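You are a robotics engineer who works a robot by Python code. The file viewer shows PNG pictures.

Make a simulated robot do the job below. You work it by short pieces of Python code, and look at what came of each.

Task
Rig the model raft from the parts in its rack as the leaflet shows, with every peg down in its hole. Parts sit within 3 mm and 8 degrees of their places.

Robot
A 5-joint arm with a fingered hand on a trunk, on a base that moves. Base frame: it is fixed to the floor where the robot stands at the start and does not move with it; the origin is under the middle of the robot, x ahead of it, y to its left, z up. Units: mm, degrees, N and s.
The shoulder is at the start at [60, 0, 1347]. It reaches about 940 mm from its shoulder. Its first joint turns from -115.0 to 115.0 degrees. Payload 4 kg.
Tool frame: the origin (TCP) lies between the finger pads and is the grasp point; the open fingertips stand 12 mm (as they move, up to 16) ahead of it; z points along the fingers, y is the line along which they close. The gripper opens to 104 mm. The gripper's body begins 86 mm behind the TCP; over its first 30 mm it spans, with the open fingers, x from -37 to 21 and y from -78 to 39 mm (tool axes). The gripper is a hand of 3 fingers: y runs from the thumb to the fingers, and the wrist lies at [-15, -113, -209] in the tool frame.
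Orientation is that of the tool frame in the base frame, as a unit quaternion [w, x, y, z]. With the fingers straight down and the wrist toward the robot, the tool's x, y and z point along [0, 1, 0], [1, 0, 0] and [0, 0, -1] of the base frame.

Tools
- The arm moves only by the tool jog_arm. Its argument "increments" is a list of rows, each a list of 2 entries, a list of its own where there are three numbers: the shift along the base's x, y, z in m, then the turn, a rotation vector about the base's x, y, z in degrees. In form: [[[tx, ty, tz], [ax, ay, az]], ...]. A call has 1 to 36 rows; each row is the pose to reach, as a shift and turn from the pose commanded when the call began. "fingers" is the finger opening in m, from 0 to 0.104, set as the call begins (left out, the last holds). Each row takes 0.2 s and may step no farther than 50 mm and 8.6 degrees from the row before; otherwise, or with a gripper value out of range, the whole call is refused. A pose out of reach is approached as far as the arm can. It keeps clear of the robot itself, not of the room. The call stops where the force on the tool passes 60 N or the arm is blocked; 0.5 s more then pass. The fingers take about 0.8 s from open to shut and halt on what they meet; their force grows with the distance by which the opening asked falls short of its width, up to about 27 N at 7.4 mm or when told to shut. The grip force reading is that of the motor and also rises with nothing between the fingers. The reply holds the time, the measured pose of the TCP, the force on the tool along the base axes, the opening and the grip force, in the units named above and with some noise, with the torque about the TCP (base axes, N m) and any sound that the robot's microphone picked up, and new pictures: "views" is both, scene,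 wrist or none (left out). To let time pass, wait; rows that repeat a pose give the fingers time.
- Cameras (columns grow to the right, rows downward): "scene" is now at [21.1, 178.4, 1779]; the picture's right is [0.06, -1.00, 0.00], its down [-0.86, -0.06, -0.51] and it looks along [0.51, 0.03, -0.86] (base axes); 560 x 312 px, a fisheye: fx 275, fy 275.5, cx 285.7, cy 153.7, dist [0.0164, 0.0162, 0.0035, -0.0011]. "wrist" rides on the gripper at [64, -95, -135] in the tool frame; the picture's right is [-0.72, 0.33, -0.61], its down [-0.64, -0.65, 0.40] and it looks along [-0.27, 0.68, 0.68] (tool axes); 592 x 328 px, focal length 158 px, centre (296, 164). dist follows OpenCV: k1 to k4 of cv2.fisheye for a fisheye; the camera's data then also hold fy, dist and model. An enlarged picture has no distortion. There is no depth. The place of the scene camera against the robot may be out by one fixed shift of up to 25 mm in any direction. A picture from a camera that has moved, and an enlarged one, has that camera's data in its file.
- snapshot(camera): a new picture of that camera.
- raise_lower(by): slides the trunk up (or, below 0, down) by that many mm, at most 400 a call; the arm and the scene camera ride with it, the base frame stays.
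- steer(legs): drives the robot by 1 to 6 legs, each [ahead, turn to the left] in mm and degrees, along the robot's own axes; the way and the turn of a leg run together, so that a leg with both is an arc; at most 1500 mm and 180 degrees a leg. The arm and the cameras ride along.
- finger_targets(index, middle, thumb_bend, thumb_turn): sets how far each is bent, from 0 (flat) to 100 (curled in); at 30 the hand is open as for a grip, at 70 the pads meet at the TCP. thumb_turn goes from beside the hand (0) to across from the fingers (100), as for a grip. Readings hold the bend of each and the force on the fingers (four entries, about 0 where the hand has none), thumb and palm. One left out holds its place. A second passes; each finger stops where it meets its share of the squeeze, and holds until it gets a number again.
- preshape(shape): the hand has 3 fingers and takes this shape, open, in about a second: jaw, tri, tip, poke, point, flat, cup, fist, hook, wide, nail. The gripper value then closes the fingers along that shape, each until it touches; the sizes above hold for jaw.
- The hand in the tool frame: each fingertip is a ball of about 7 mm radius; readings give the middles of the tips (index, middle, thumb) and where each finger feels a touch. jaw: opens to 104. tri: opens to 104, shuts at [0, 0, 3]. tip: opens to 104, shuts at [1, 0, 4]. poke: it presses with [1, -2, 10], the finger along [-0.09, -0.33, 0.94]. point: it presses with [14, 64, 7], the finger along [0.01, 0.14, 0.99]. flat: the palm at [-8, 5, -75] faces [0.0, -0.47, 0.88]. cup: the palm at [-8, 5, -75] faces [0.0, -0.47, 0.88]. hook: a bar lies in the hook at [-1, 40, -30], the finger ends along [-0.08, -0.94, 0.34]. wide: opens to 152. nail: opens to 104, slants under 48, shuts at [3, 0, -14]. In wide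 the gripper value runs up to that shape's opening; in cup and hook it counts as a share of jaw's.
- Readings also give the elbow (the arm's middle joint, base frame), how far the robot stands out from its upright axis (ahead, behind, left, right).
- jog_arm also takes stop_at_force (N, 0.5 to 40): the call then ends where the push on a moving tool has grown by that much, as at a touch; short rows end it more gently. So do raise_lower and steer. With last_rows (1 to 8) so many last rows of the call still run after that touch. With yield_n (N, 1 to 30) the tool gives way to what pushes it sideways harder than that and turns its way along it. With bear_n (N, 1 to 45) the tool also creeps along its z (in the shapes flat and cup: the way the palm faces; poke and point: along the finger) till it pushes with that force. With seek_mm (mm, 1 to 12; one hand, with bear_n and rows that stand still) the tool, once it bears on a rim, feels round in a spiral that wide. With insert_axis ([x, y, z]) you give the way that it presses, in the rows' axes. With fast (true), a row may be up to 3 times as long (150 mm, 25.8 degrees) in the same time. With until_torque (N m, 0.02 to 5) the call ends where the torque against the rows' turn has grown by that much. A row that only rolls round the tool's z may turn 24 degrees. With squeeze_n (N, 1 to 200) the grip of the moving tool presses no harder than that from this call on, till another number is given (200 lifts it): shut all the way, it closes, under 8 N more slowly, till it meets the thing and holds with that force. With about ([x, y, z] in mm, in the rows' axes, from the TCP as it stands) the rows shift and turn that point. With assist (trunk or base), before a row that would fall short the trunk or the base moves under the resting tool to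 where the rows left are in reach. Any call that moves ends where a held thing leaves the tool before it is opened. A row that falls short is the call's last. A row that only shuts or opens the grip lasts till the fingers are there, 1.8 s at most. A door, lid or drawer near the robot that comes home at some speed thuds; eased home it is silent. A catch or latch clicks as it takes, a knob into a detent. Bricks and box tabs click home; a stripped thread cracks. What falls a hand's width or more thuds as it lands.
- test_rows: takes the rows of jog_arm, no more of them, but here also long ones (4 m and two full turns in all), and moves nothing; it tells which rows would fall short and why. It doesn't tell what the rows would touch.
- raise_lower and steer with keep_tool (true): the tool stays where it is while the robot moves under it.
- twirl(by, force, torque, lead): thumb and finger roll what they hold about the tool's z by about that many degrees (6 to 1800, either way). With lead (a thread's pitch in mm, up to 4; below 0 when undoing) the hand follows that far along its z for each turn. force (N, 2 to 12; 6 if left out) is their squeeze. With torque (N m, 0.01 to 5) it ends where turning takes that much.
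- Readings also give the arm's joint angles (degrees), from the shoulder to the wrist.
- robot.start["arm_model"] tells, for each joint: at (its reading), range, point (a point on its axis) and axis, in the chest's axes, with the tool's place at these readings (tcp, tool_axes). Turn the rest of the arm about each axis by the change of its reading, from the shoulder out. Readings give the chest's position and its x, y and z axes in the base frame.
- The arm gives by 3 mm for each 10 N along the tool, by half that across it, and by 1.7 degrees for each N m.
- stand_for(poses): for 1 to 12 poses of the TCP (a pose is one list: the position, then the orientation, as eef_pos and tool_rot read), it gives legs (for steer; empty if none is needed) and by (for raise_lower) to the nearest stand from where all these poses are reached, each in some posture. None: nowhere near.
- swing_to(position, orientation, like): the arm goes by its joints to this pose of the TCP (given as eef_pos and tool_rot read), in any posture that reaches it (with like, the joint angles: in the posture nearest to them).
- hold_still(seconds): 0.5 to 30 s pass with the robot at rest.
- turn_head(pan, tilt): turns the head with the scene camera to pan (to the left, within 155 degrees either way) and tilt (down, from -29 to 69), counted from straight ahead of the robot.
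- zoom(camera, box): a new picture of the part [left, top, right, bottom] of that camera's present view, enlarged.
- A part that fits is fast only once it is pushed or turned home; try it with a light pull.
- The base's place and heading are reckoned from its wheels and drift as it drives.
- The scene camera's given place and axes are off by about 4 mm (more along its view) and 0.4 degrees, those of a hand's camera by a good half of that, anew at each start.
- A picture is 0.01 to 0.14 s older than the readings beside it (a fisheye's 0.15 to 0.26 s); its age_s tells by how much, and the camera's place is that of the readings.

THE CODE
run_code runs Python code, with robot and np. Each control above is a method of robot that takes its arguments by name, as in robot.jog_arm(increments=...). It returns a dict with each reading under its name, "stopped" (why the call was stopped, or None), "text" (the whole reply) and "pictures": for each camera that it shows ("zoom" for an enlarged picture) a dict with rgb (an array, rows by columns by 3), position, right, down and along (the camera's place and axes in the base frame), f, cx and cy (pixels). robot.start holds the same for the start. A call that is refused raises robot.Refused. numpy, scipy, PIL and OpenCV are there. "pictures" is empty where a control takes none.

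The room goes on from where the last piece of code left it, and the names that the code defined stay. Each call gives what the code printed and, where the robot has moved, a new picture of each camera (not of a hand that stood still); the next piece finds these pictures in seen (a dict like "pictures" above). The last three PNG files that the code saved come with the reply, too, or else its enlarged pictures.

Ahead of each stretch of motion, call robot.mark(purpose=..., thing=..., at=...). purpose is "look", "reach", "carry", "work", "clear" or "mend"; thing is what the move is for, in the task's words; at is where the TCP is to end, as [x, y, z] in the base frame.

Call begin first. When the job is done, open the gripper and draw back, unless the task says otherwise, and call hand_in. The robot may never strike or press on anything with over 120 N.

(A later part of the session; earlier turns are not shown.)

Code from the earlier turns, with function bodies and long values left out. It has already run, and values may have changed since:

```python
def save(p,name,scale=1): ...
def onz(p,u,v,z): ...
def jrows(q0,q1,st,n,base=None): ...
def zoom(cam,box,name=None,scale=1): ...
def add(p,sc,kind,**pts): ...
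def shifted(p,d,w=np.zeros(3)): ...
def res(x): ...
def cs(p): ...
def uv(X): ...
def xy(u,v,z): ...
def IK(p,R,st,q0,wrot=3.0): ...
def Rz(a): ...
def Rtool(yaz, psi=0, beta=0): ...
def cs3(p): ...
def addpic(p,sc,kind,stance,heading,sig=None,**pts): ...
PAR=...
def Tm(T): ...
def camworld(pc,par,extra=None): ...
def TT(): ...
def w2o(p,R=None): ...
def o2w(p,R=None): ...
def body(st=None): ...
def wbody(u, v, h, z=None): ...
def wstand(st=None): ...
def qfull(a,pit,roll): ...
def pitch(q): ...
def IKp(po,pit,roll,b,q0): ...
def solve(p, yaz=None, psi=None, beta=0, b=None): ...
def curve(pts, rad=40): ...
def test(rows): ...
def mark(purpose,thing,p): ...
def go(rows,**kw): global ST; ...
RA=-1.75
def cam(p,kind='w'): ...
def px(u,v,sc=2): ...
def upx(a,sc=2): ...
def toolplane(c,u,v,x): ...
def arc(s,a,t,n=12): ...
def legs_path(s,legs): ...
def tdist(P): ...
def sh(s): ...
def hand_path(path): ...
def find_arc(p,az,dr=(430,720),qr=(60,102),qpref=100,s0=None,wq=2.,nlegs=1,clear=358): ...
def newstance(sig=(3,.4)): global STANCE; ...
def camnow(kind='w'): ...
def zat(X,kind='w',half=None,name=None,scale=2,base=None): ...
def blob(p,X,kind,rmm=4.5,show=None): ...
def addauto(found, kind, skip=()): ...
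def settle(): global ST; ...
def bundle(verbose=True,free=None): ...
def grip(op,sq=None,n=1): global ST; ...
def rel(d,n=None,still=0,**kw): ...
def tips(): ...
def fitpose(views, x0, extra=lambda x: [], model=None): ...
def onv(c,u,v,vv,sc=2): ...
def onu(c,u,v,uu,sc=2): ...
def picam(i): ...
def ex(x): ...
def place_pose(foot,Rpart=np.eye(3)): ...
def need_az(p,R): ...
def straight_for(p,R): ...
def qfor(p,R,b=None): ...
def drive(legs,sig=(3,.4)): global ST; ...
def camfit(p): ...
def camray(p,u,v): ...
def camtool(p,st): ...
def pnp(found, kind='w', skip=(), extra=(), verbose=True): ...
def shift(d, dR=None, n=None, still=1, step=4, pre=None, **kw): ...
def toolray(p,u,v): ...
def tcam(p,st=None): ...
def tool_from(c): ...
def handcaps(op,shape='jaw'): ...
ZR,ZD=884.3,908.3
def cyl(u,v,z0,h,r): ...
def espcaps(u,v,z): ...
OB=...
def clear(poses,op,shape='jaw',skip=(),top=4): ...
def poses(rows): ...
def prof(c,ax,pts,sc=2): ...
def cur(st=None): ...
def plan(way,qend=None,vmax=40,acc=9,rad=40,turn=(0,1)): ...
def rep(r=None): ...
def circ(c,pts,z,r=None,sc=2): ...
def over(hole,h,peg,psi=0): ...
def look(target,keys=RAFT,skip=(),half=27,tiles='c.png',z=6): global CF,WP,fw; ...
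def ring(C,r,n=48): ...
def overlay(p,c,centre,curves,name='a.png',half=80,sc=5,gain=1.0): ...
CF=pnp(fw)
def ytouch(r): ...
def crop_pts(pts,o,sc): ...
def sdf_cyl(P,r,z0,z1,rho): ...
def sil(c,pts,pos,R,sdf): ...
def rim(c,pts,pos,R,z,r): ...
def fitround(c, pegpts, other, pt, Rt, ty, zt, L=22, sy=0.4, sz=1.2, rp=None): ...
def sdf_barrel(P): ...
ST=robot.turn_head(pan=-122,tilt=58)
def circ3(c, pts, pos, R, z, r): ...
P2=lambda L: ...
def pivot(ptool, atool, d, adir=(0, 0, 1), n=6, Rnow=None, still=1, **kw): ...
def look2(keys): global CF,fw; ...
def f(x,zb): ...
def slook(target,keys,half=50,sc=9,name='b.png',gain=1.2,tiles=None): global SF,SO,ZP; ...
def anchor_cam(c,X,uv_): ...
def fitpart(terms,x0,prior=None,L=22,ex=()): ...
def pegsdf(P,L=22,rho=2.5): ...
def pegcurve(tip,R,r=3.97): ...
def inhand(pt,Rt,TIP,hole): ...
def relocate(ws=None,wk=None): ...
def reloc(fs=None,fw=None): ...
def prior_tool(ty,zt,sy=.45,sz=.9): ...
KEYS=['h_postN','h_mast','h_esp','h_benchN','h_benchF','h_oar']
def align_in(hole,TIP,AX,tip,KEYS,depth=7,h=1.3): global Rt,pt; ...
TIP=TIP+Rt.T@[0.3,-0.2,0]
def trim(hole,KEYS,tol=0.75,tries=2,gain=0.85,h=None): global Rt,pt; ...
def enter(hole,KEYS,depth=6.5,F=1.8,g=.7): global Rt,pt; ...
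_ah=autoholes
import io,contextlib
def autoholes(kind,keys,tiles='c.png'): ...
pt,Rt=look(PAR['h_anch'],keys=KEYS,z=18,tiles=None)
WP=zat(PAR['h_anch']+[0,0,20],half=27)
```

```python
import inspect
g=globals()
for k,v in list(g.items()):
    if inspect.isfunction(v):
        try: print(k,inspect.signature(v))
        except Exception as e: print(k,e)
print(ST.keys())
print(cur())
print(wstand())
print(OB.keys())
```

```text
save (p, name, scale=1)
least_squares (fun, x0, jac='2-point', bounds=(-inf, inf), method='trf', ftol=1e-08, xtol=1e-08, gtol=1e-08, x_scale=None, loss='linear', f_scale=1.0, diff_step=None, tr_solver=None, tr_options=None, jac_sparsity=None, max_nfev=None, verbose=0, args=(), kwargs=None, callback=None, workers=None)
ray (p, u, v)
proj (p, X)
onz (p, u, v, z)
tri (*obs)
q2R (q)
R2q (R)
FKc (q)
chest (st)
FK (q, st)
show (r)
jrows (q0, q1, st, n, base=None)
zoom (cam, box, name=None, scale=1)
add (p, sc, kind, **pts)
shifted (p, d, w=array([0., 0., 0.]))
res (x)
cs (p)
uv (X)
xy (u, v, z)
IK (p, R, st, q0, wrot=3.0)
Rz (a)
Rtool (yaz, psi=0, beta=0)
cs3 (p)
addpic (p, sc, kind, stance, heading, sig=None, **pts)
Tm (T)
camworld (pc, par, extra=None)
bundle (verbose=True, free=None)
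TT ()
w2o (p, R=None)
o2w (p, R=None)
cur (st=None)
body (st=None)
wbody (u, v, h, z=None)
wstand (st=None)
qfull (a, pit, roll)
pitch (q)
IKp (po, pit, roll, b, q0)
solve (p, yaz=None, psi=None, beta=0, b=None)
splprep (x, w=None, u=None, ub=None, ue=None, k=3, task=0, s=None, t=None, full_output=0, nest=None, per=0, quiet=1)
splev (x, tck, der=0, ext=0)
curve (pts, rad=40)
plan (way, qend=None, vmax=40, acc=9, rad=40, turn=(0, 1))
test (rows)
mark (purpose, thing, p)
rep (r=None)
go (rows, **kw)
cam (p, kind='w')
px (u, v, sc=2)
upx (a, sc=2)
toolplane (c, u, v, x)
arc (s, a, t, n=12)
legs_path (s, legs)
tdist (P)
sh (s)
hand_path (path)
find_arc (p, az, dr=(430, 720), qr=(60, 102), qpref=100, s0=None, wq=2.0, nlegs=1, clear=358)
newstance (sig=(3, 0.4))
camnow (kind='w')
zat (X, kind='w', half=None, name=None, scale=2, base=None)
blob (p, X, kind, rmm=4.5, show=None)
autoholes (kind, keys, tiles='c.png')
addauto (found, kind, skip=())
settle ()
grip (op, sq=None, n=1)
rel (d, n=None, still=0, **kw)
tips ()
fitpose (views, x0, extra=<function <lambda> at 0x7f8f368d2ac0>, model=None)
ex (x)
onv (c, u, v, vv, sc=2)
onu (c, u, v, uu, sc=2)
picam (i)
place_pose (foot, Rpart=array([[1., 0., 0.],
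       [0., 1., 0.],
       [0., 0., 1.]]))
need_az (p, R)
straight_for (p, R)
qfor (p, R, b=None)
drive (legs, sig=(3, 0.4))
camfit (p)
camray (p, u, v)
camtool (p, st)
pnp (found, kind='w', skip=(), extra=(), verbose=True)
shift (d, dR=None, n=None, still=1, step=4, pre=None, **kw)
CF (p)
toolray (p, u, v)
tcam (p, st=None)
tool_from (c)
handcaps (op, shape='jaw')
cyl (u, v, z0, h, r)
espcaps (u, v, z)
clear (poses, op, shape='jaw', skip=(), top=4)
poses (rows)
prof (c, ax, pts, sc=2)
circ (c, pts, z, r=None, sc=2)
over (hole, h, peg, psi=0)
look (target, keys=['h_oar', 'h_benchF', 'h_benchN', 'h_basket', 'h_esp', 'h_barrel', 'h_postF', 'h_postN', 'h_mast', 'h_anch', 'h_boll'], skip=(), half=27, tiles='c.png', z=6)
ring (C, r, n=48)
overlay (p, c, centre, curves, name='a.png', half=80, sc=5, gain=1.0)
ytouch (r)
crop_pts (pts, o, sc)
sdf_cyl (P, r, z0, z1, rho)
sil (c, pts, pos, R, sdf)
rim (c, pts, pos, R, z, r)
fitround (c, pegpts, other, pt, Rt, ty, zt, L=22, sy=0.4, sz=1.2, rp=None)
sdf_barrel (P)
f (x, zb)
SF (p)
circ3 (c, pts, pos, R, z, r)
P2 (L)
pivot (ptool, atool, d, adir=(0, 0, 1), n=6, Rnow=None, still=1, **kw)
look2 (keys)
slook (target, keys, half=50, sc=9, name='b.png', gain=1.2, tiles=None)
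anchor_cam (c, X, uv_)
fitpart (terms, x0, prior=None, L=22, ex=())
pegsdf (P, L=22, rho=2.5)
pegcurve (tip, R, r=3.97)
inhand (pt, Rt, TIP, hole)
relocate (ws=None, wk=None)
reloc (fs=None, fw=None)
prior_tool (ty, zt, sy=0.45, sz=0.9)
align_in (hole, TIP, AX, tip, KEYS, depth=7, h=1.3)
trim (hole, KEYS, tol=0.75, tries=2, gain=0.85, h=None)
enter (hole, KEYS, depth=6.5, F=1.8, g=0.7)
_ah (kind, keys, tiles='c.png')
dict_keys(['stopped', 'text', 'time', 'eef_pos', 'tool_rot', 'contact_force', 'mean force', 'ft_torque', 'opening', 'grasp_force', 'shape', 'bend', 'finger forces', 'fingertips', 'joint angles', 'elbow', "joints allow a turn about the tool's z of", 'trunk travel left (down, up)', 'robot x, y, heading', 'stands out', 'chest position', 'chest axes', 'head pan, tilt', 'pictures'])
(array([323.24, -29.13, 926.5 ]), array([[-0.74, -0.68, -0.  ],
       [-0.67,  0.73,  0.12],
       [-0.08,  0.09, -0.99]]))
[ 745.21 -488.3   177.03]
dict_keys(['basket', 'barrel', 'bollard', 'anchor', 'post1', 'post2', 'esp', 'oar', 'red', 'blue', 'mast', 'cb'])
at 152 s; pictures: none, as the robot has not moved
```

```python
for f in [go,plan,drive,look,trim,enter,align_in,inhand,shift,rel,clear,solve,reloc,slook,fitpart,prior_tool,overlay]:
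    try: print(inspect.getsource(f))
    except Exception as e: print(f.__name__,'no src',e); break
for k,v in OB.items(): print(k,np.array(v).shape, np.round(np.array(v,dtype=object)[0],1) if False else v if len(v)<4 else v[:2])
print(ST['text'])
print(robot.start['arm_model'])
```

```text
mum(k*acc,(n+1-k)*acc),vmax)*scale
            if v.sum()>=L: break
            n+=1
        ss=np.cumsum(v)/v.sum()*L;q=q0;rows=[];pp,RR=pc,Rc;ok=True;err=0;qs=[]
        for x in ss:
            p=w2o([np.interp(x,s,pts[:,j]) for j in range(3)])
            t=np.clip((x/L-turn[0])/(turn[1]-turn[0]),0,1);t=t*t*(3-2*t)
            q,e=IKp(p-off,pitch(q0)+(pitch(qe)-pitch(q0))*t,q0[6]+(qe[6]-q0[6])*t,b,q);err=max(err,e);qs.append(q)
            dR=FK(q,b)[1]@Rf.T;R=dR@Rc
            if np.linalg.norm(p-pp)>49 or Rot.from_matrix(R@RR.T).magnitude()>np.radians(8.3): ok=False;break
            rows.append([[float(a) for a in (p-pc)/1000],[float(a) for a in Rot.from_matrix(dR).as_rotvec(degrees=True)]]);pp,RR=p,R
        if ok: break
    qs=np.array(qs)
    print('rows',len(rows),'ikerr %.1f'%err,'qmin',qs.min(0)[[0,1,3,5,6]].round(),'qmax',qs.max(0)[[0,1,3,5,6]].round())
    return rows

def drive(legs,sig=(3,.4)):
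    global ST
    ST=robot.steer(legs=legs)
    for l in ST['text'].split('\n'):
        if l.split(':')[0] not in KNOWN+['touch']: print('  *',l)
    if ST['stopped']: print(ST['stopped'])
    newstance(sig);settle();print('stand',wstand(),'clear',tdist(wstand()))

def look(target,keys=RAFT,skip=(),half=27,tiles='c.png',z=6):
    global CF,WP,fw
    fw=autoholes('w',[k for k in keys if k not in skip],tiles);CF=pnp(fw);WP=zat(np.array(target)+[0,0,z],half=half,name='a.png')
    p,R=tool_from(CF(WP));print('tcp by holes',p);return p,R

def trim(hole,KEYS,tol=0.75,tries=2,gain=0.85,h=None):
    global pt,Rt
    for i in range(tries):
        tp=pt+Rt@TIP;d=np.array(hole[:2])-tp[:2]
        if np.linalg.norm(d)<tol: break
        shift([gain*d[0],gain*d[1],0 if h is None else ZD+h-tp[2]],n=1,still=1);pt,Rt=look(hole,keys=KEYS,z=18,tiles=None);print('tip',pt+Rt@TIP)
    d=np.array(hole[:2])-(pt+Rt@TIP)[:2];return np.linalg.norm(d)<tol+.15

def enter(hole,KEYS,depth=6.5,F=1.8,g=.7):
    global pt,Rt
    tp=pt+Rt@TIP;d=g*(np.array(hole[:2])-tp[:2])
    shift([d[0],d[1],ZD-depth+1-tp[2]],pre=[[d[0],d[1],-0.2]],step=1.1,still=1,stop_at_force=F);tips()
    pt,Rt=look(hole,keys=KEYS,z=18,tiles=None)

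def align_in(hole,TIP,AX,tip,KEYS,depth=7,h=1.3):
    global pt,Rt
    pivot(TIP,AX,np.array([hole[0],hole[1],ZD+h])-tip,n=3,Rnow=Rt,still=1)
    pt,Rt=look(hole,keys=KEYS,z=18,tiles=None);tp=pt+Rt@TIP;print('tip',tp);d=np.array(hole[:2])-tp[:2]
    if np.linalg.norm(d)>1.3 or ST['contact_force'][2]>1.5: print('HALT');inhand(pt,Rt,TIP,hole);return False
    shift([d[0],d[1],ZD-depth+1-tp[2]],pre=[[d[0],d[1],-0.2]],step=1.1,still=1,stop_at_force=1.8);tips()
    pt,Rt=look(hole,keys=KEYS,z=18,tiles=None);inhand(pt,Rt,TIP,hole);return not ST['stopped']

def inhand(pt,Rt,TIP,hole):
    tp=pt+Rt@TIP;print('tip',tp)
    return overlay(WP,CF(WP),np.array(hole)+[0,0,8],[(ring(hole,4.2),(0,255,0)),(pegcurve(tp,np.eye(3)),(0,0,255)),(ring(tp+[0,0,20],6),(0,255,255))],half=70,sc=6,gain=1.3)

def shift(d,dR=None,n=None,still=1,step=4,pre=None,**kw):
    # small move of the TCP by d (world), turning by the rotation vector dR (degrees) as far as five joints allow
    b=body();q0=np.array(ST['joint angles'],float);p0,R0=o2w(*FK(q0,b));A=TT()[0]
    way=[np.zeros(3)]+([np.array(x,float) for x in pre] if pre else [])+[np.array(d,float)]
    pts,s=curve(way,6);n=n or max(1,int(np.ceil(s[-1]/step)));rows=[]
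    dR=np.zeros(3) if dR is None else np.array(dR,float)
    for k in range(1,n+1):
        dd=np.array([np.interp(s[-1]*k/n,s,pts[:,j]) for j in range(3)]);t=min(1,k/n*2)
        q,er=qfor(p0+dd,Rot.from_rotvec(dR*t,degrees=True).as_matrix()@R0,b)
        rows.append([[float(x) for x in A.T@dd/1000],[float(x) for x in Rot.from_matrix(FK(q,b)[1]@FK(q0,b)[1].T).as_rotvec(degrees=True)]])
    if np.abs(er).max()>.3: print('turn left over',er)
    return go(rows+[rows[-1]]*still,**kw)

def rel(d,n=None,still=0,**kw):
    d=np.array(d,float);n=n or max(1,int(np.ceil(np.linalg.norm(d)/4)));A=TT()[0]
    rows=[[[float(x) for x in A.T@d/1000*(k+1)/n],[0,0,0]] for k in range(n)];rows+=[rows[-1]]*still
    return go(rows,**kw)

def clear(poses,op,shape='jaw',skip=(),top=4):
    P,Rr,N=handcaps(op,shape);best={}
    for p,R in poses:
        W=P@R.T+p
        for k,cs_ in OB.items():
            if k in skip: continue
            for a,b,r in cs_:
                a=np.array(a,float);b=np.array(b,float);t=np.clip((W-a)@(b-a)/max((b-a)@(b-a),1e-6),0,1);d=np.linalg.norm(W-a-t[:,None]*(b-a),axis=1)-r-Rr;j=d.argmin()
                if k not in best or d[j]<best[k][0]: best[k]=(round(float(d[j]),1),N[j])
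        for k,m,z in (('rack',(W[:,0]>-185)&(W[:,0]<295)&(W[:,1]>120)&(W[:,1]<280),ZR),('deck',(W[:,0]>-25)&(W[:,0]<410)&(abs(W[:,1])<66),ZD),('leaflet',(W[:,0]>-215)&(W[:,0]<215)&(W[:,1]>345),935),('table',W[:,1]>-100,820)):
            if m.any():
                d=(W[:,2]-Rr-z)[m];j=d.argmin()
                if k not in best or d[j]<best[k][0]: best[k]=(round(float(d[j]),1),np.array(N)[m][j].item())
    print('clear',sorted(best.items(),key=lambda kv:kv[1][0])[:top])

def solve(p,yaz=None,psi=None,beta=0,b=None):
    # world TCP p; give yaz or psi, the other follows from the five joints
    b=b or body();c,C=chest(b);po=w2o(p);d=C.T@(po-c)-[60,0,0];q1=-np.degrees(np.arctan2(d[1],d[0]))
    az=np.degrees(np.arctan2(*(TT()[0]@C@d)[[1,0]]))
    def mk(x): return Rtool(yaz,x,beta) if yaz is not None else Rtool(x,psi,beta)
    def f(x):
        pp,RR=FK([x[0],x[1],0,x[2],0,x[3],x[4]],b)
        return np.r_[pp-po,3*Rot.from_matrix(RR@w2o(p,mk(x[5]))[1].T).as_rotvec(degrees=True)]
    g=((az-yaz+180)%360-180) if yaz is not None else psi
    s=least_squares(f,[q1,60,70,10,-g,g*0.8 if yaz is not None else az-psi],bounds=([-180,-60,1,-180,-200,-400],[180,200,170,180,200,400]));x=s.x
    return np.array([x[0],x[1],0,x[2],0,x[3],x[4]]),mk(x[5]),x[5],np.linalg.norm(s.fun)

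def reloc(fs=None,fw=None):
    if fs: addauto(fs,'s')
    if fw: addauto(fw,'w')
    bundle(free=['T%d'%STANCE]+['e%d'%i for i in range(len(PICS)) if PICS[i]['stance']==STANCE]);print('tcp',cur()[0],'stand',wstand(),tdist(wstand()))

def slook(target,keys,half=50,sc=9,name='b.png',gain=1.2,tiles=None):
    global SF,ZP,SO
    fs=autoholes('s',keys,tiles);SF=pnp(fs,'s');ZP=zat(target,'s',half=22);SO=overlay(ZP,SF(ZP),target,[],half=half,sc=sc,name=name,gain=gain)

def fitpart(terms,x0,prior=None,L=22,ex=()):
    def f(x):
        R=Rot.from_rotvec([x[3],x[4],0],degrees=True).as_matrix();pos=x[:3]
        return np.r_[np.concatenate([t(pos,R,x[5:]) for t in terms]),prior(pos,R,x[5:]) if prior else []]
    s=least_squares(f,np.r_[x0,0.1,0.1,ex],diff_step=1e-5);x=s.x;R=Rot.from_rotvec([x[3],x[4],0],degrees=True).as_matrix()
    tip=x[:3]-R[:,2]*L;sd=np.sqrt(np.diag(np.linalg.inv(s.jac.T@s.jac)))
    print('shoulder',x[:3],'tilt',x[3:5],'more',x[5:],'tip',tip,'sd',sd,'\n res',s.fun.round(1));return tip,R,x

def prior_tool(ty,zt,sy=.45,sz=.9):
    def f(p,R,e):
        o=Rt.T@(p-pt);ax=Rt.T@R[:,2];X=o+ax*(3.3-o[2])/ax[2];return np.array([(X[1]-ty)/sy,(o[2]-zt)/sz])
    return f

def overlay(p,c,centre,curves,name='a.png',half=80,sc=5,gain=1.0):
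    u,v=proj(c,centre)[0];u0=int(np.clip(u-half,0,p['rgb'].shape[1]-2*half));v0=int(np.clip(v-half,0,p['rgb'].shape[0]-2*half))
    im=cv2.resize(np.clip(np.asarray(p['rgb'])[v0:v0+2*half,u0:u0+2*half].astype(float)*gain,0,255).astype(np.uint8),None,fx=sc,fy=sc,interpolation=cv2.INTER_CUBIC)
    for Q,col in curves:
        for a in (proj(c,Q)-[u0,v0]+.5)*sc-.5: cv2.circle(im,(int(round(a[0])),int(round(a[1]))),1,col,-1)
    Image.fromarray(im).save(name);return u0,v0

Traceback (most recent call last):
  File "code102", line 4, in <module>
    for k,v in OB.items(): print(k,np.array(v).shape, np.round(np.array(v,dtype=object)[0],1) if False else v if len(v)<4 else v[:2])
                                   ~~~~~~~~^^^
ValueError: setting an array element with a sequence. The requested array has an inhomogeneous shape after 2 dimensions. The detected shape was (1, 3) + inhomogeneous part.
at 152 s; pictures: none, as the robot has not moved
```

```python
p=camnow('s');save(p,'a.png',2)
p=camnow('w');save(p,'b.png',2)
import os;print(os.listdir('.'))
```

```text
['now.json', '.link', '.new', 'a.png', '.mark', 'c.png', '.shown', 'printed.txt', 'pics', 'b.png']
at 152 s; pictures: a.png, b.png
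```

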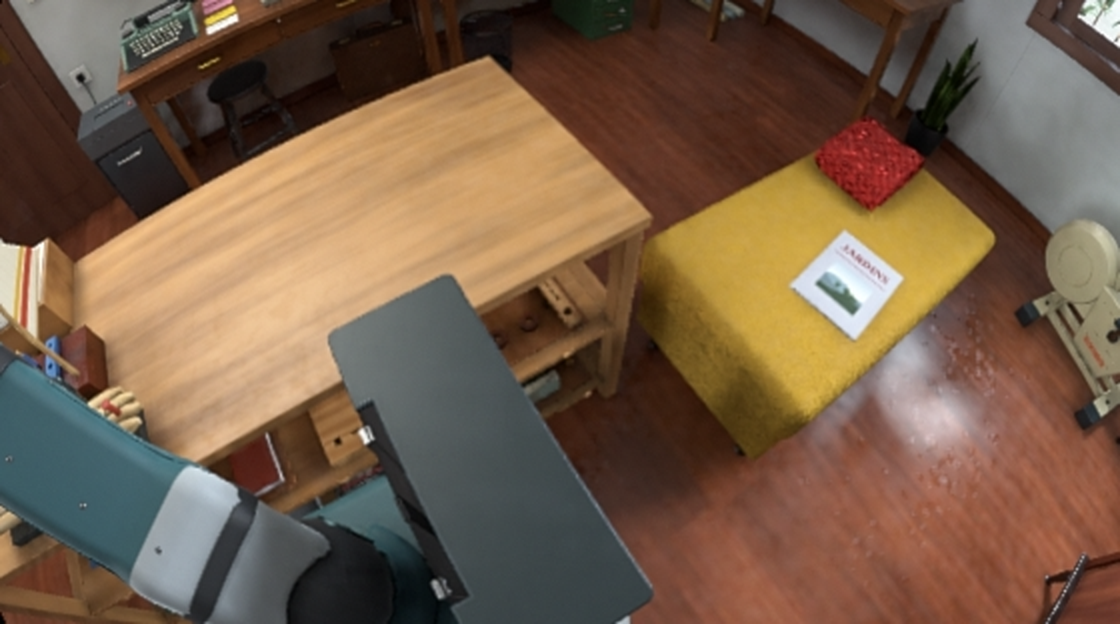

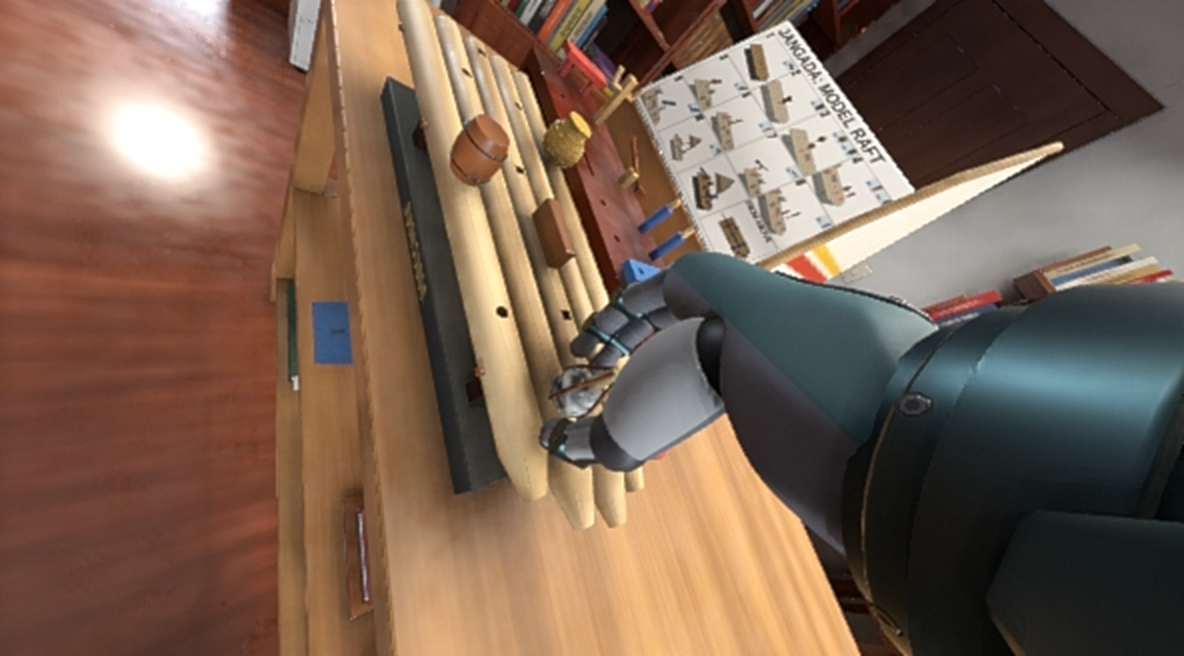

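```python
z=zoom('wrist',[310,5,460,140],'a.png',2)
z=zoom('wrist',[315,60,395,140],'b.png',2)
print(os.listdir('pics')[:50], len(os.listdir('pics')))
```

```text
['001_scene.png', '366_zoom.png', '576_scene.json', '458_zoom.json', '272_zoom.png', '463_wrist.json', '298_zoom.json', '482_zoom.json', '693_zoom.png', '176_zoom.json', '090_zoom.json', '050_zoom.json', '511_scene.json', '703_zoom.png', '651_zoom.png', '534_zoom.png', '178_wrist.png', '484_zoom.json', '245_scene.png', '583_zoom.json', '611_zoom.json', '475_zoom.png', '416_zoom.json', '411_zoom.json', '075_zoom.png', '393_zoom.json', '528_zoom.png', '619_zoom.png', '361_wrist.png', '520_wrist.png', '212_zoom.png', '642_zoom.json', '414_zoom.json', '299_scene.png', '687_zoom.png', '197_scene.json', '694_scene.png', '557_zoom.png', '282_wrist.json', '087_zoom.png', '629_zoom.png', '569_wrist.png', '224_wrist.json', '101_wrist.png', '140_wrist.json', '066_zoom.json', '485_zoom.png', '203_zoom.png', '105_wrist.json', '453_wrist.png'] 1322
at 152 s; pictures: a.png, b.png
```

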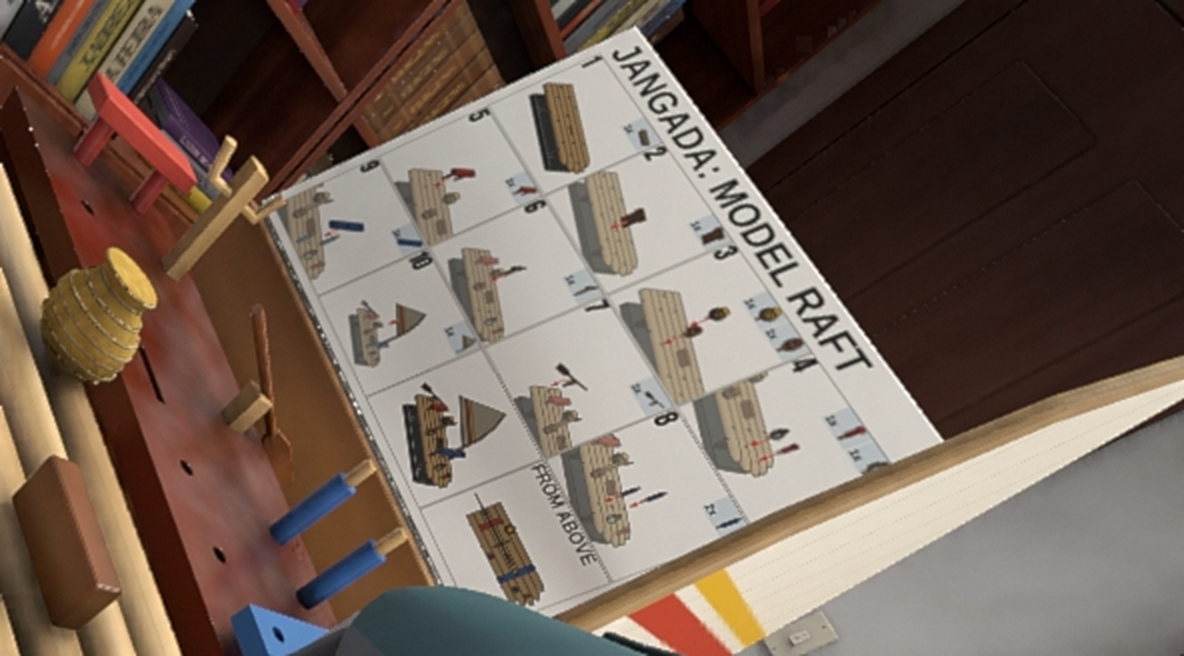

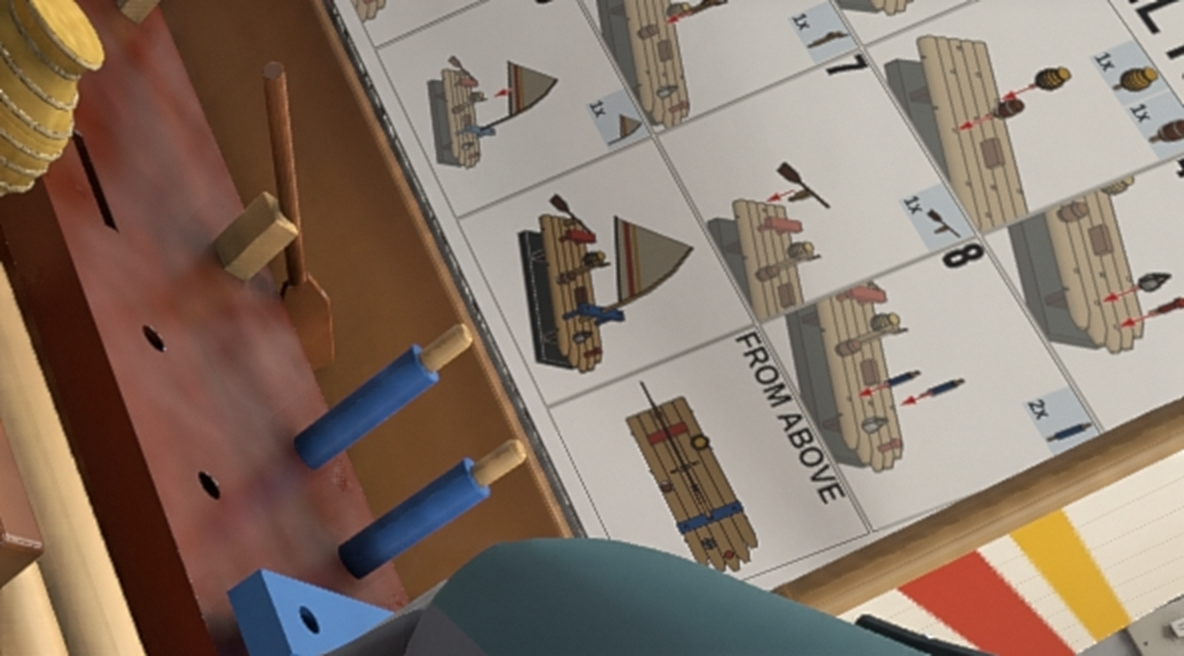

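```python
RB=np.mean([PAR[k] for k in ['rbFL','rbFR','rbNL','rbNR']],0);print(RB)
s0=wstand()
for a,t in [(860,1.5),(900,1.5),(928,1.5),(960,1.5)]:
    P=legs_path(s0,[[a,t]]);s=P[-1];b=wbody(*s)
    p=RB+[0,0,-1];q,R,psi,e=solve(p,yaz=90+RA,b=b)
    print(a,'end',s,'clear',tdist(P).min().round(),'q',q.round(1),'psi %.1f'%psi,'e %.2f'%e);clear([(p,R)],104,skip=['red'])
```

```text
[-153.93  205.28  924.03]
860 end [-114.11 -454.91  178.53] clear 366.0 q [91.5 47.9  0.  89.3  0.   5.8 -1.5] psi -0.9 e 0.00
clear [('esp', (26.1, 'middle')), ('rack', (26.6, 'index')), ('table', (90.9, 'index')), ('oar', (158.5, 'middle'))]
900 end [-154.08 -453.36  178.53] clear 366.0 q [94.8 48.   0.  89.   0.   5.9 -5.6] psi -3.4 e 0.00
clear [('rack', (26.4, 'index')), ('esp', (27.9, 'middle')), ('table', (90.7, 'index')), ('oar', (158.3, 'middle'))]
928 end [-182.06 -452.27  178.53] clear 365.0 q [97.  48.2  0.  88.5  0.   6.  -8.5] psi -5.1 e 0.00
clear [('rack', (26.2, 'index')), ('esp', (29.2, 'middle')), ('table', (90.5, 'index')), ('oar', (158.3, 'middle'))]
960 end [-214.04 -451.03  178.53] clear 365.0 q [ 99.6  48.7   0.   87.6   0.    6.1 -11.7] psi -7.1 e 0.00
clear [('rack', (26.0, 'index')), ('esp', (30.0, 'middle')), ('table', (90.3, 'index')), ('oar', (158.2, 'middle'))]
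at 152 s; pictures: none, as the robot has not moved
```

```python
p0=cur()[0];pe=p0+[0,0,88]
mark('clear','anchor',pe)
rows=plan([pe],None,vmax=30,acc=7)
clear(poses(rows),40,'tri',top=3)
go(rows)
ST=robot.preshape(shape='jaw');rep();tips()
print(ST['stands out'])
zat([325,-26,925],half=45,name='a.png')
```

```text
rows 7 ikerr 0.0 qmin [ 50.  27. 112. -12.  -7.] qmax [ 50.  37. 112.  -1.  -7.]
clear [('deck', (4.2, 'thumb')), ('anchor', (5.4, 'thumb')), ('bollard', (34.2, 'middle'))]
t 153.5 stop: None | pos [ 322.78  -29.73 1015.45] (eef [ 325.66  -30.74 1014.1 ] ) yaz 132.78 z [-0.    0.12 -0.99] F [ 0.12 -0.41  0.  ] T [-0.02  0.01  0.02] open 40.2 grip 0.1 q [49.7, 27.0, 0.0, 111.7, 0.0, -1.3, -6.7]
t 154.4 stop: None | pos [ 322.8   -29.6  1015.42] (eef [ 325.79  -30.7  1014.1 ] ) yaz 132.78 z [-0.    0.12 -0.99] F [-0.26  0.37  0.2 ] T [0.01 0.03 0.  ] open 98.3 grip 0.1 q [49.7, 27.0, 0.0, 111.7, 0.0, -1.3, -6.7]
   tips [[6.2, 57.3, 3.5], [-10.8, 58.2, 4.1], [0.7, -58.5, 1.7]] ff [0.0, 0.0, 0.0, 0.0, 0.1, 0.1] touch None
[501.0, 286.0, 326.0, 501.0]
at 154 s; pictures: scene, wrist, a.png
```

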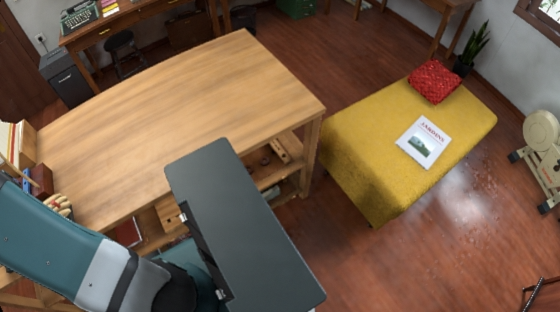

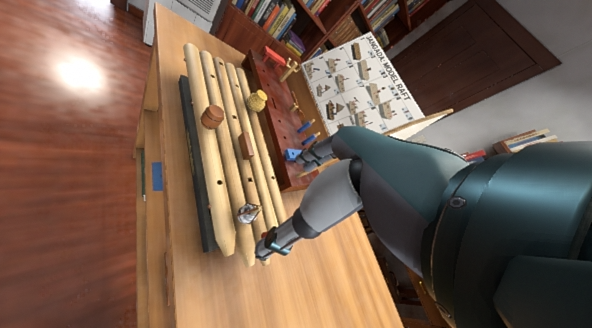

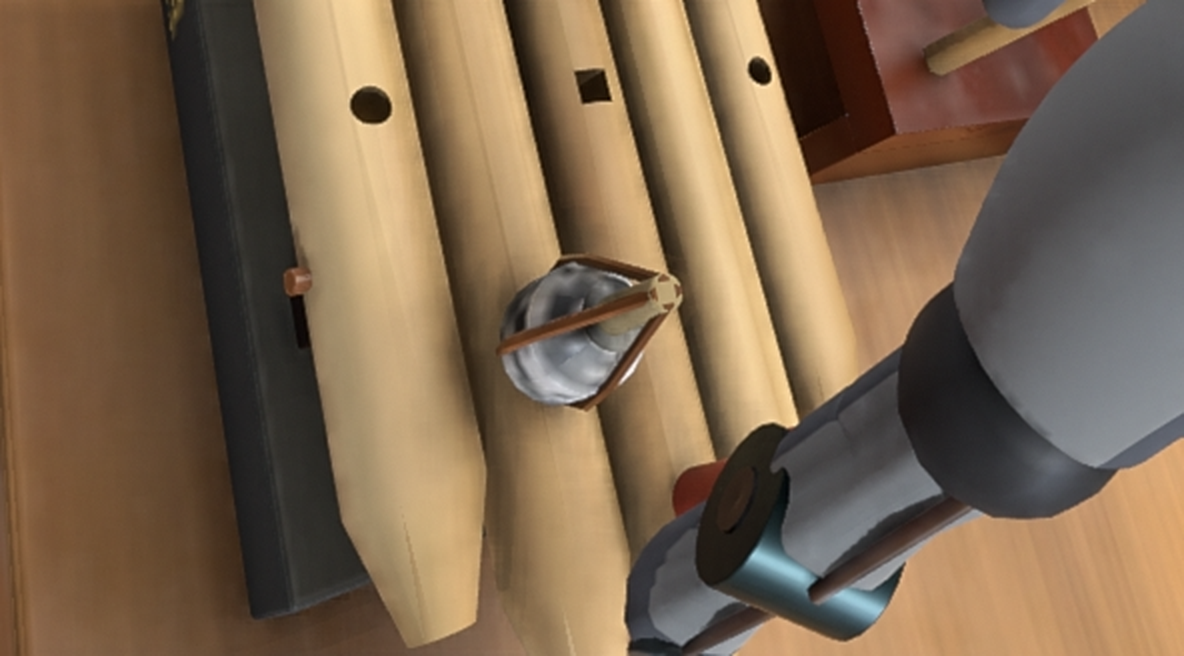

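```python
legs=[[900,1.5]];P=legs_path(wstand(),legs);H=hand_path(P);R=cur()[1]
Hd=np.array([H[0]+(H[-1]-H[0])*t for t in np.linspace(0,1,60)])
clear([(h,R) for h in Hd],98);print(H[-1])
mark('reach','red bench',RB)
drive(legs)
fs=autoholes('s',['h_oar','h_benchF','h_benchN','h_esp','h_postF','h_postN','h_mast','r_basket','r_anch','r_barrel','r_boll','bbF','bbM','bbN'])
save(camnow('s'),'a.png',2)
```

```text
clear [('barrel', (50.4, 'thumb')), ('anchor', (53.6, 'thumb')), ('basket', (58.7, 'middle')), ('cb', (78.7, 'index'))]
[-588.36   -5.88 1015.42]
t 159.7 stop: None | pos [-570.91  -44.83 1013.87] (eef [-569.45  -46.66 1012.8 ] ) yaz 136.81 z [-0.01  0.12 -0.99] F [-0.12 -0.85  0.4 ] T [0.03 0.02 0.01] open 98.3 grip 0.1 q [49.7, 27.0, 0.0, 111.7, 0.0, -1.3, -6.7]
stand [-118.56 -475.46  181.33] clear [389.74]
s found ['h_oar', 'h_benchF', 'h_benchN', 'h_esp', 'h_postF', 'h_postN', 'h_mast', 'r_basket', 'r_anch', 'r_barrel', 'r_boll', 'bbF', 'bbM', 'bbN']
at 160 s; pictures: scene, wrist, c.png, a.png
```

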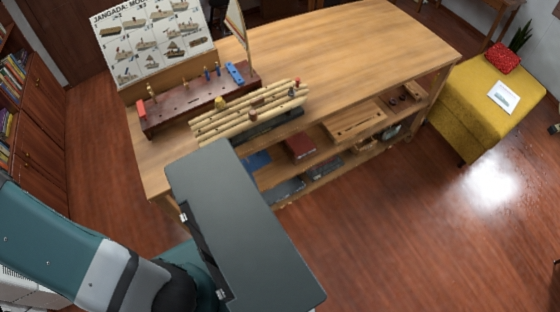

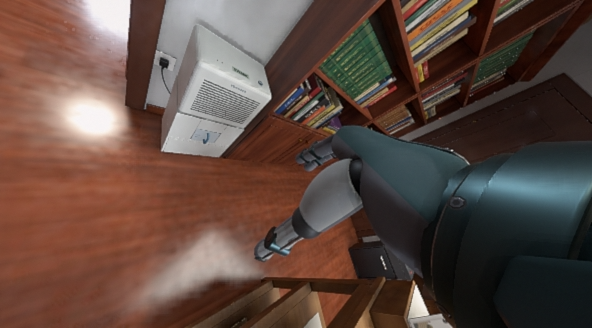

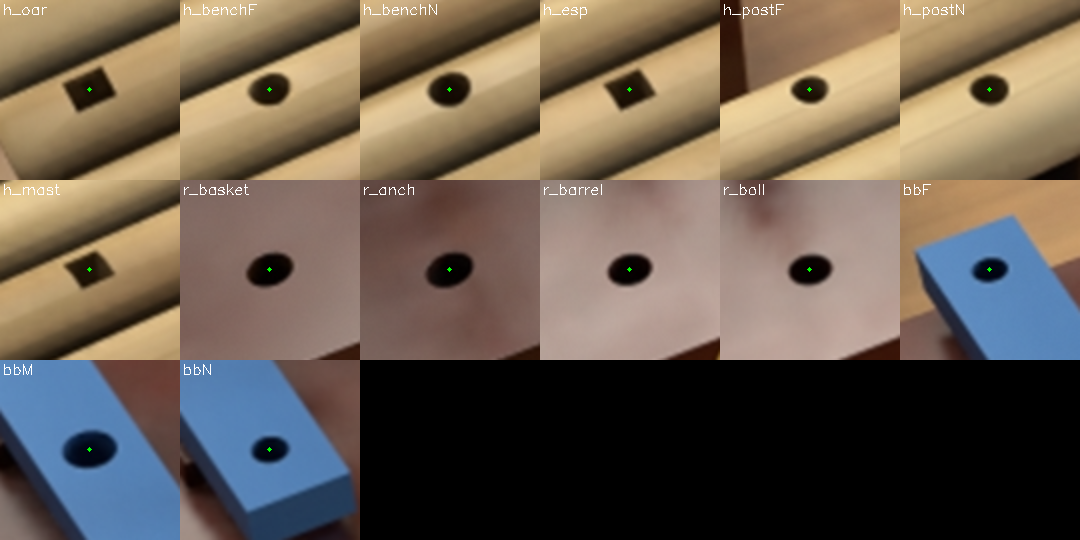

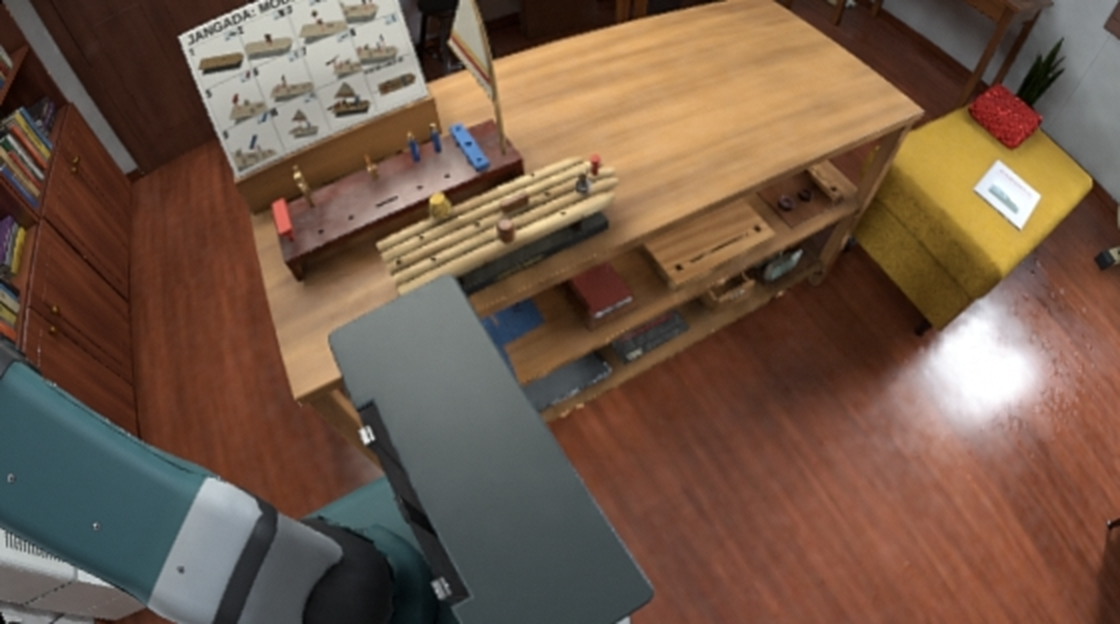

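```python
reloc(fs)
SF=pnp(fs,'s')
ZP=zat(RB+[0,0,-10],'s',half=24)
def box_edges(C,z0,z1):
    out=[]
    for i in range(len(C)):
        a,b=np.array(C[i]),np.array(C[(i+1)%len(C)])
        for z in (z0,z1): out+=[np.r_[a[:2]+(b[:2]-a[:2])*t,z] for t in np.linspace(0,1,14)]
    return np.array(out)
def rect(c,w,l,a): return [np.array(c[:2])+(Rz(a)@[sx*w/2,sy*l/2,0])[:2] for sx,sy in ((-1,-1),(1,-1),(1,1),(-1,1))]
print(ZP['rgb'].shape)
SO=overlay(ZP,SF(ZP),RB+[0,0,-10],[(box_edges(rect(RB,23,83,RA),924,915),(0,255,0))],half=110,sc=4,name='a.png',gain=1.2);print(SO)
q,R,psi,e=solve(RB,yaz=90+RA);print(q,psi,e)
```

```text
rms [0.55] last e [-0.22  0.18  0.19 -0.02  0.02 -0.  ] [-0.07  0.09  0.15 -0.01 -0.01 -0.  ]
sshift [  0.46  -0.29 -21.97]; scam [-4.24  0.65 -0.27 -0.07 -0.23 -0.23]; wcam [ 1.59 -1.21 -0.69 -0.3  -0.1  -0.05]; zd [908.1]; zr [884.06]; dv [25.97]; T6 [-145.95 -609.68   61.08]; 
tcp [-578.87  -36.69 1013.87] stand [-130.68 -471.65  180.78] [386.42]
pnp e [-0.69  0.6   0.51  0.01  0.04 -0.  ] res [-0.2  0.1 -0.1  0.2 -0.1  0.2 -0.2 -0.  -0.1  0.1 -0.2  0.1 -0.2 -0.1  0.4  0.1  0.2  0.1  0.1  0.   0.4  0.1 -0.  -0.2 -0.  -0.4  0.2 -0.2]
(560, 560, 3)
(184, 178)
[94.7  50.47  0.   83.94  0.    8.54 -3.09] -1.8649888562296821 4.918590922469267e-13
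at 160 s; pictures: a.png
```

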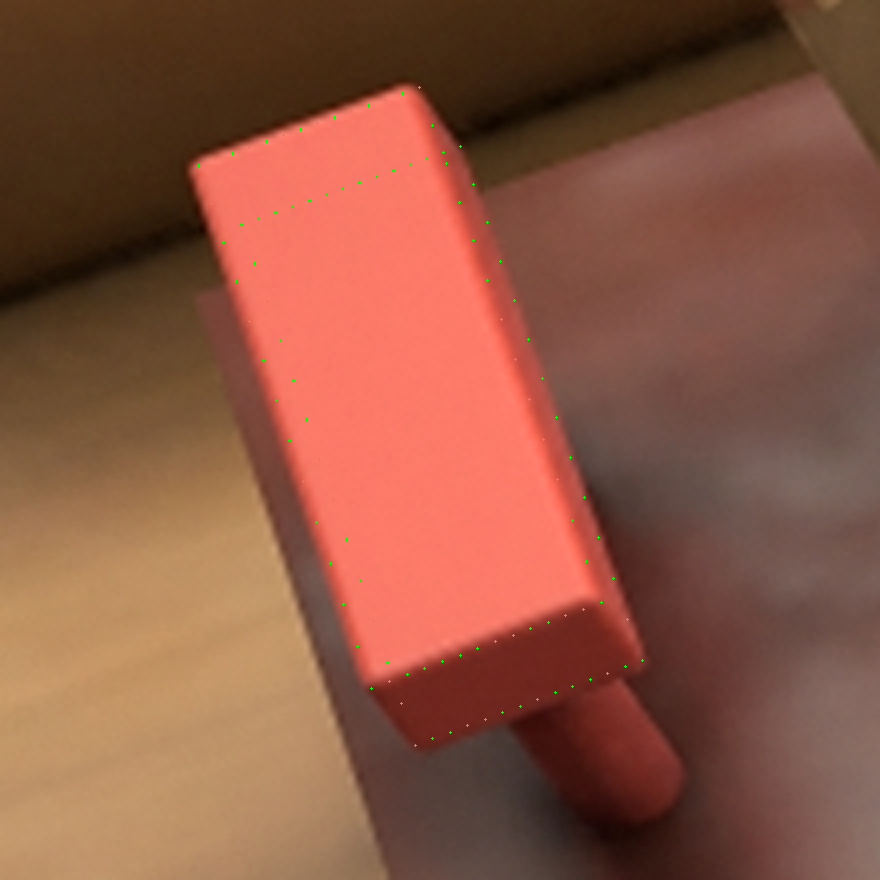

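```python
c=SF(ZP);cp=crop_pts([(367,681),(590,597),(412,85),(190,165)],SO,4)
C=np.array([onz(c,u,v,924.2) for u,v in cp]);print(C,C.mean(0))
cb=crop_pts([(418,752),(648,662)],SO,4);print([onv(c,u,v,C[i,1],sc=1) for i,(u,v) in enumerate(cb)])
RB=np.r_[C.mean(0)[:2],924.2]
Rg=Rtool(90+RA,-1.9);pg=np.r_[RB[:2],923.3]+Rg@[2,0,0]
p1=pg+[0,0,24];q,R,psi,e=solve(p1,yaz=90+RA)
mark('reach','red bench',pg)
rows=plan([p1+[-15,-8,55],p1],q,rad=70,turn=(0,.85))
clear(poses(rows),104)
go(rows,fingers=0.104);tips()
RK=['r_anch','r_basket','h_oar','h_benchF','h_benchN','r_barrel','r_boll']
pt,Rt=look(RB,keys=RK,half=45,z=-8)
save(camnow('w'),'b.png',2)
```

```text
[[-166.78  164.96  924.2 ]
 [-144.41  164.45  924.2 ]
 [-141.68  246.71  924.2 ]
 [-164.83  247.19  924.2 ]] [-154.42  205.83  924.2 ]
[array([-167.02,  164.96,  913.19]), array([-143.49,  164.45,  913.51])]
rows 17 ikerr 0.0 qmin [51. 26. 85. -2. -7.] qmax [ 95.  48. 114.  13.  -3.]
clear [('red', (18.4, 'thumb')), ('esp', (30.9, 'middle')), ('rack', (50.8, 'index')), ('table', (115.1, 'index'))]
t 163.5 stop: None | pos [-154.79  207.63  947.21] (eef [-155.01  203.43  947.2 ] ) yaz 88.17 z [ 0.03 -0.   -1.  ] F [-0.89 -0.99  0.6 ] T [-0.    0.01  0.02] open 98.3 grip 0.1 q [94.5, 47.8, 0.0, 84.6, 0.0, 10.7, -2.7]
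   tips [[6.2, 57.3, 3.5], [-10.8, 59.1, 3.8], [0.7, -58.5, 1.7]] ff [0.0, 0.0, 0.1, 0.0, 0.0, 0.1] touch None
w found ['r_basket', 'r_barrel']
pnp e [-0.16  0.42  0.75  0.04 -0.03 -0.03] res [-0.   0.2  0.  -0.2]
tcp by holes [-154.53  207.88  946.44]
at 164 s; pictures: scene, wrist, c.png, a.png, b.png
```

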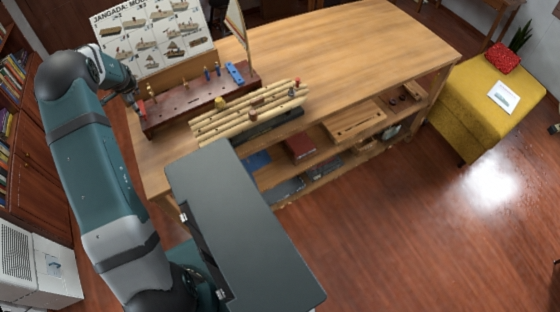

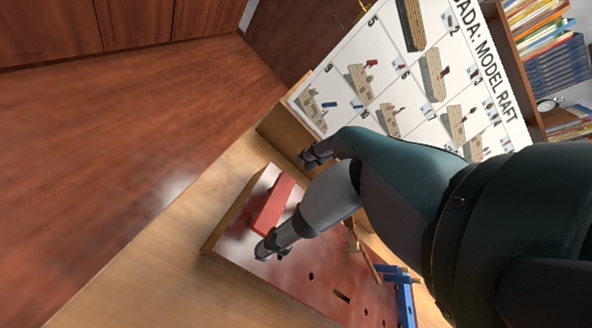

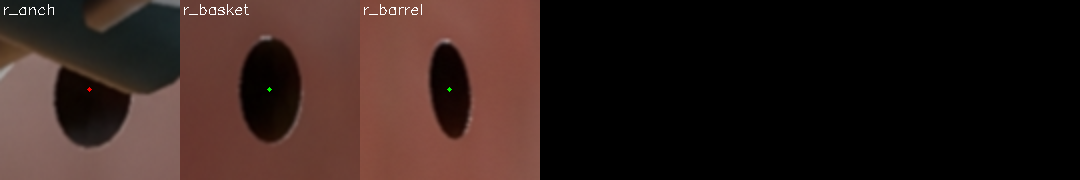

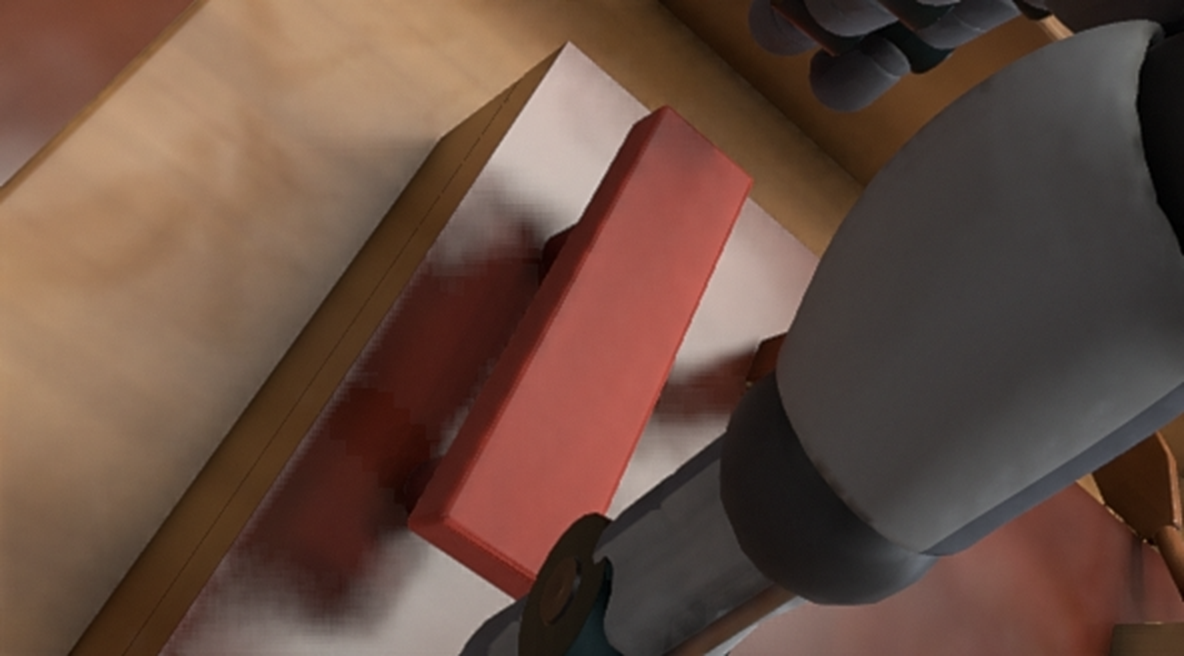

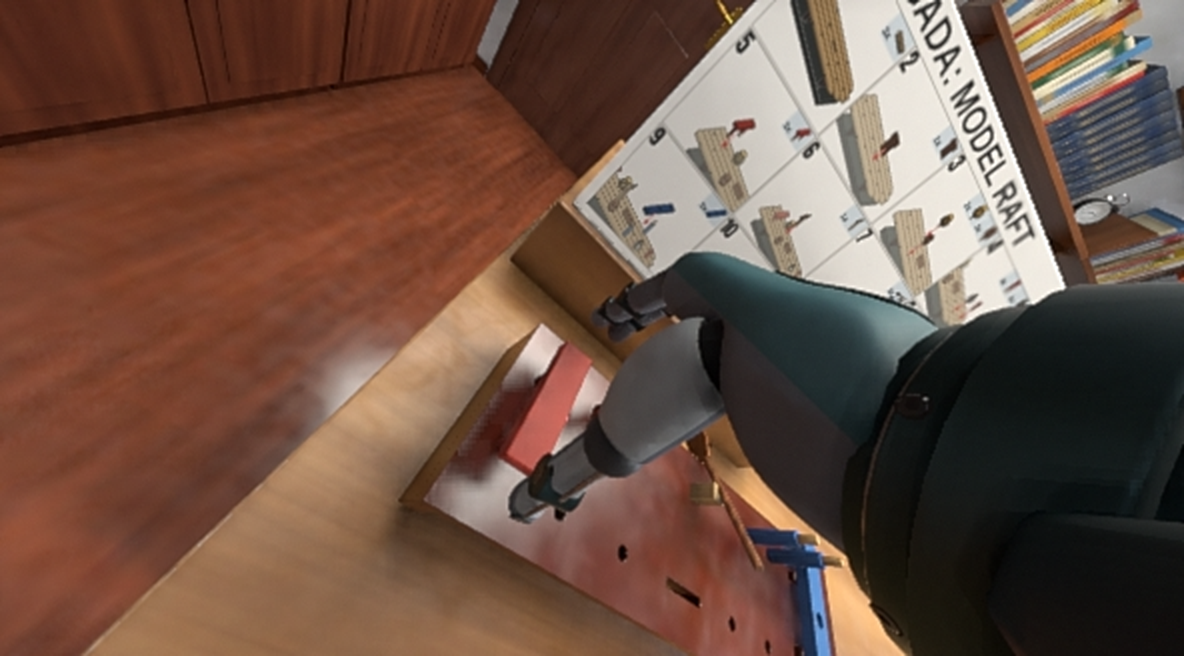

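```python
c=CF(WP)
for nm,(u,v),z in [('FL',(667,106),924.2),('FR',(752,180),924.2),('NL',(446,521),924.2),('NLb',(408,523),913.5),('FLb',(638,122),913.5),('Re',(608,513),924.2),('Ne',(538,573),924.2),('rackFL',(569,41),ZR)]: print(nm,onz(c,*px(u,v),z))
print(pt,Rt)
```

```text
FL [-164.27  246.65  924.2 ]
FR [-141.94  246.13  924.2 ]
NL [-165.68  164.68  924.2 ]
NLb [-166.7   165.06  913.5 ]
FLb [-164.    247.87  913.5 ]
Re [-143.05  178.01  924.2 ]
Ne [-149.7  165.4  924.2]
rackFL [-176.76  276.16  884.3 ]
[-154.53  207.88  946.44] [[-1.    0.03  0.03]
 [ 0.03  1.   -0.  ]
 [-0.03 -0.   -1.  ]]
at 164 s; pictures: none, as the robot has not moved
```

```python
RB=np.array([-154.1,205.6,924.2]);pg=np.array([-156.2,205.9,923.3])
shift(pg-pt,pre=[np.r_[(pg-pt)[:2],-9]],n=4,still=0,stop_at_force=4)
pt,Rt=look(RB,keys=RK,half=45,z=-8,tiles=None);print(pt-pg)
```

```text
t 164.8 stop: None | pos [-157.13  203.71  925.23] (eef [-156.01  200.79  923.7 ] ) yaz 88.25 z [ 0.03 -0.   -1.  ] F [ 0.53 -0.29 -0.2 ] T [-0.01  0.04  0.  ] open 98.3 grip 0.1 q [94.4, 49.8, 0.0, 85.3, 0.0, 8.1, -2.6]
w found ['r_basket', 'r_barrel']
pnp e [ 0.85  1.03  1.54  0.04 -0.04 -0.  ] res [ 0.1  0.1 -0.1 -0.1]
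tcp by holes [-155.54  204.37  924.3 ]
[ 0.66 -1.53  1.  ]
at 165 s; pictures: scene, wrist, a.png
```

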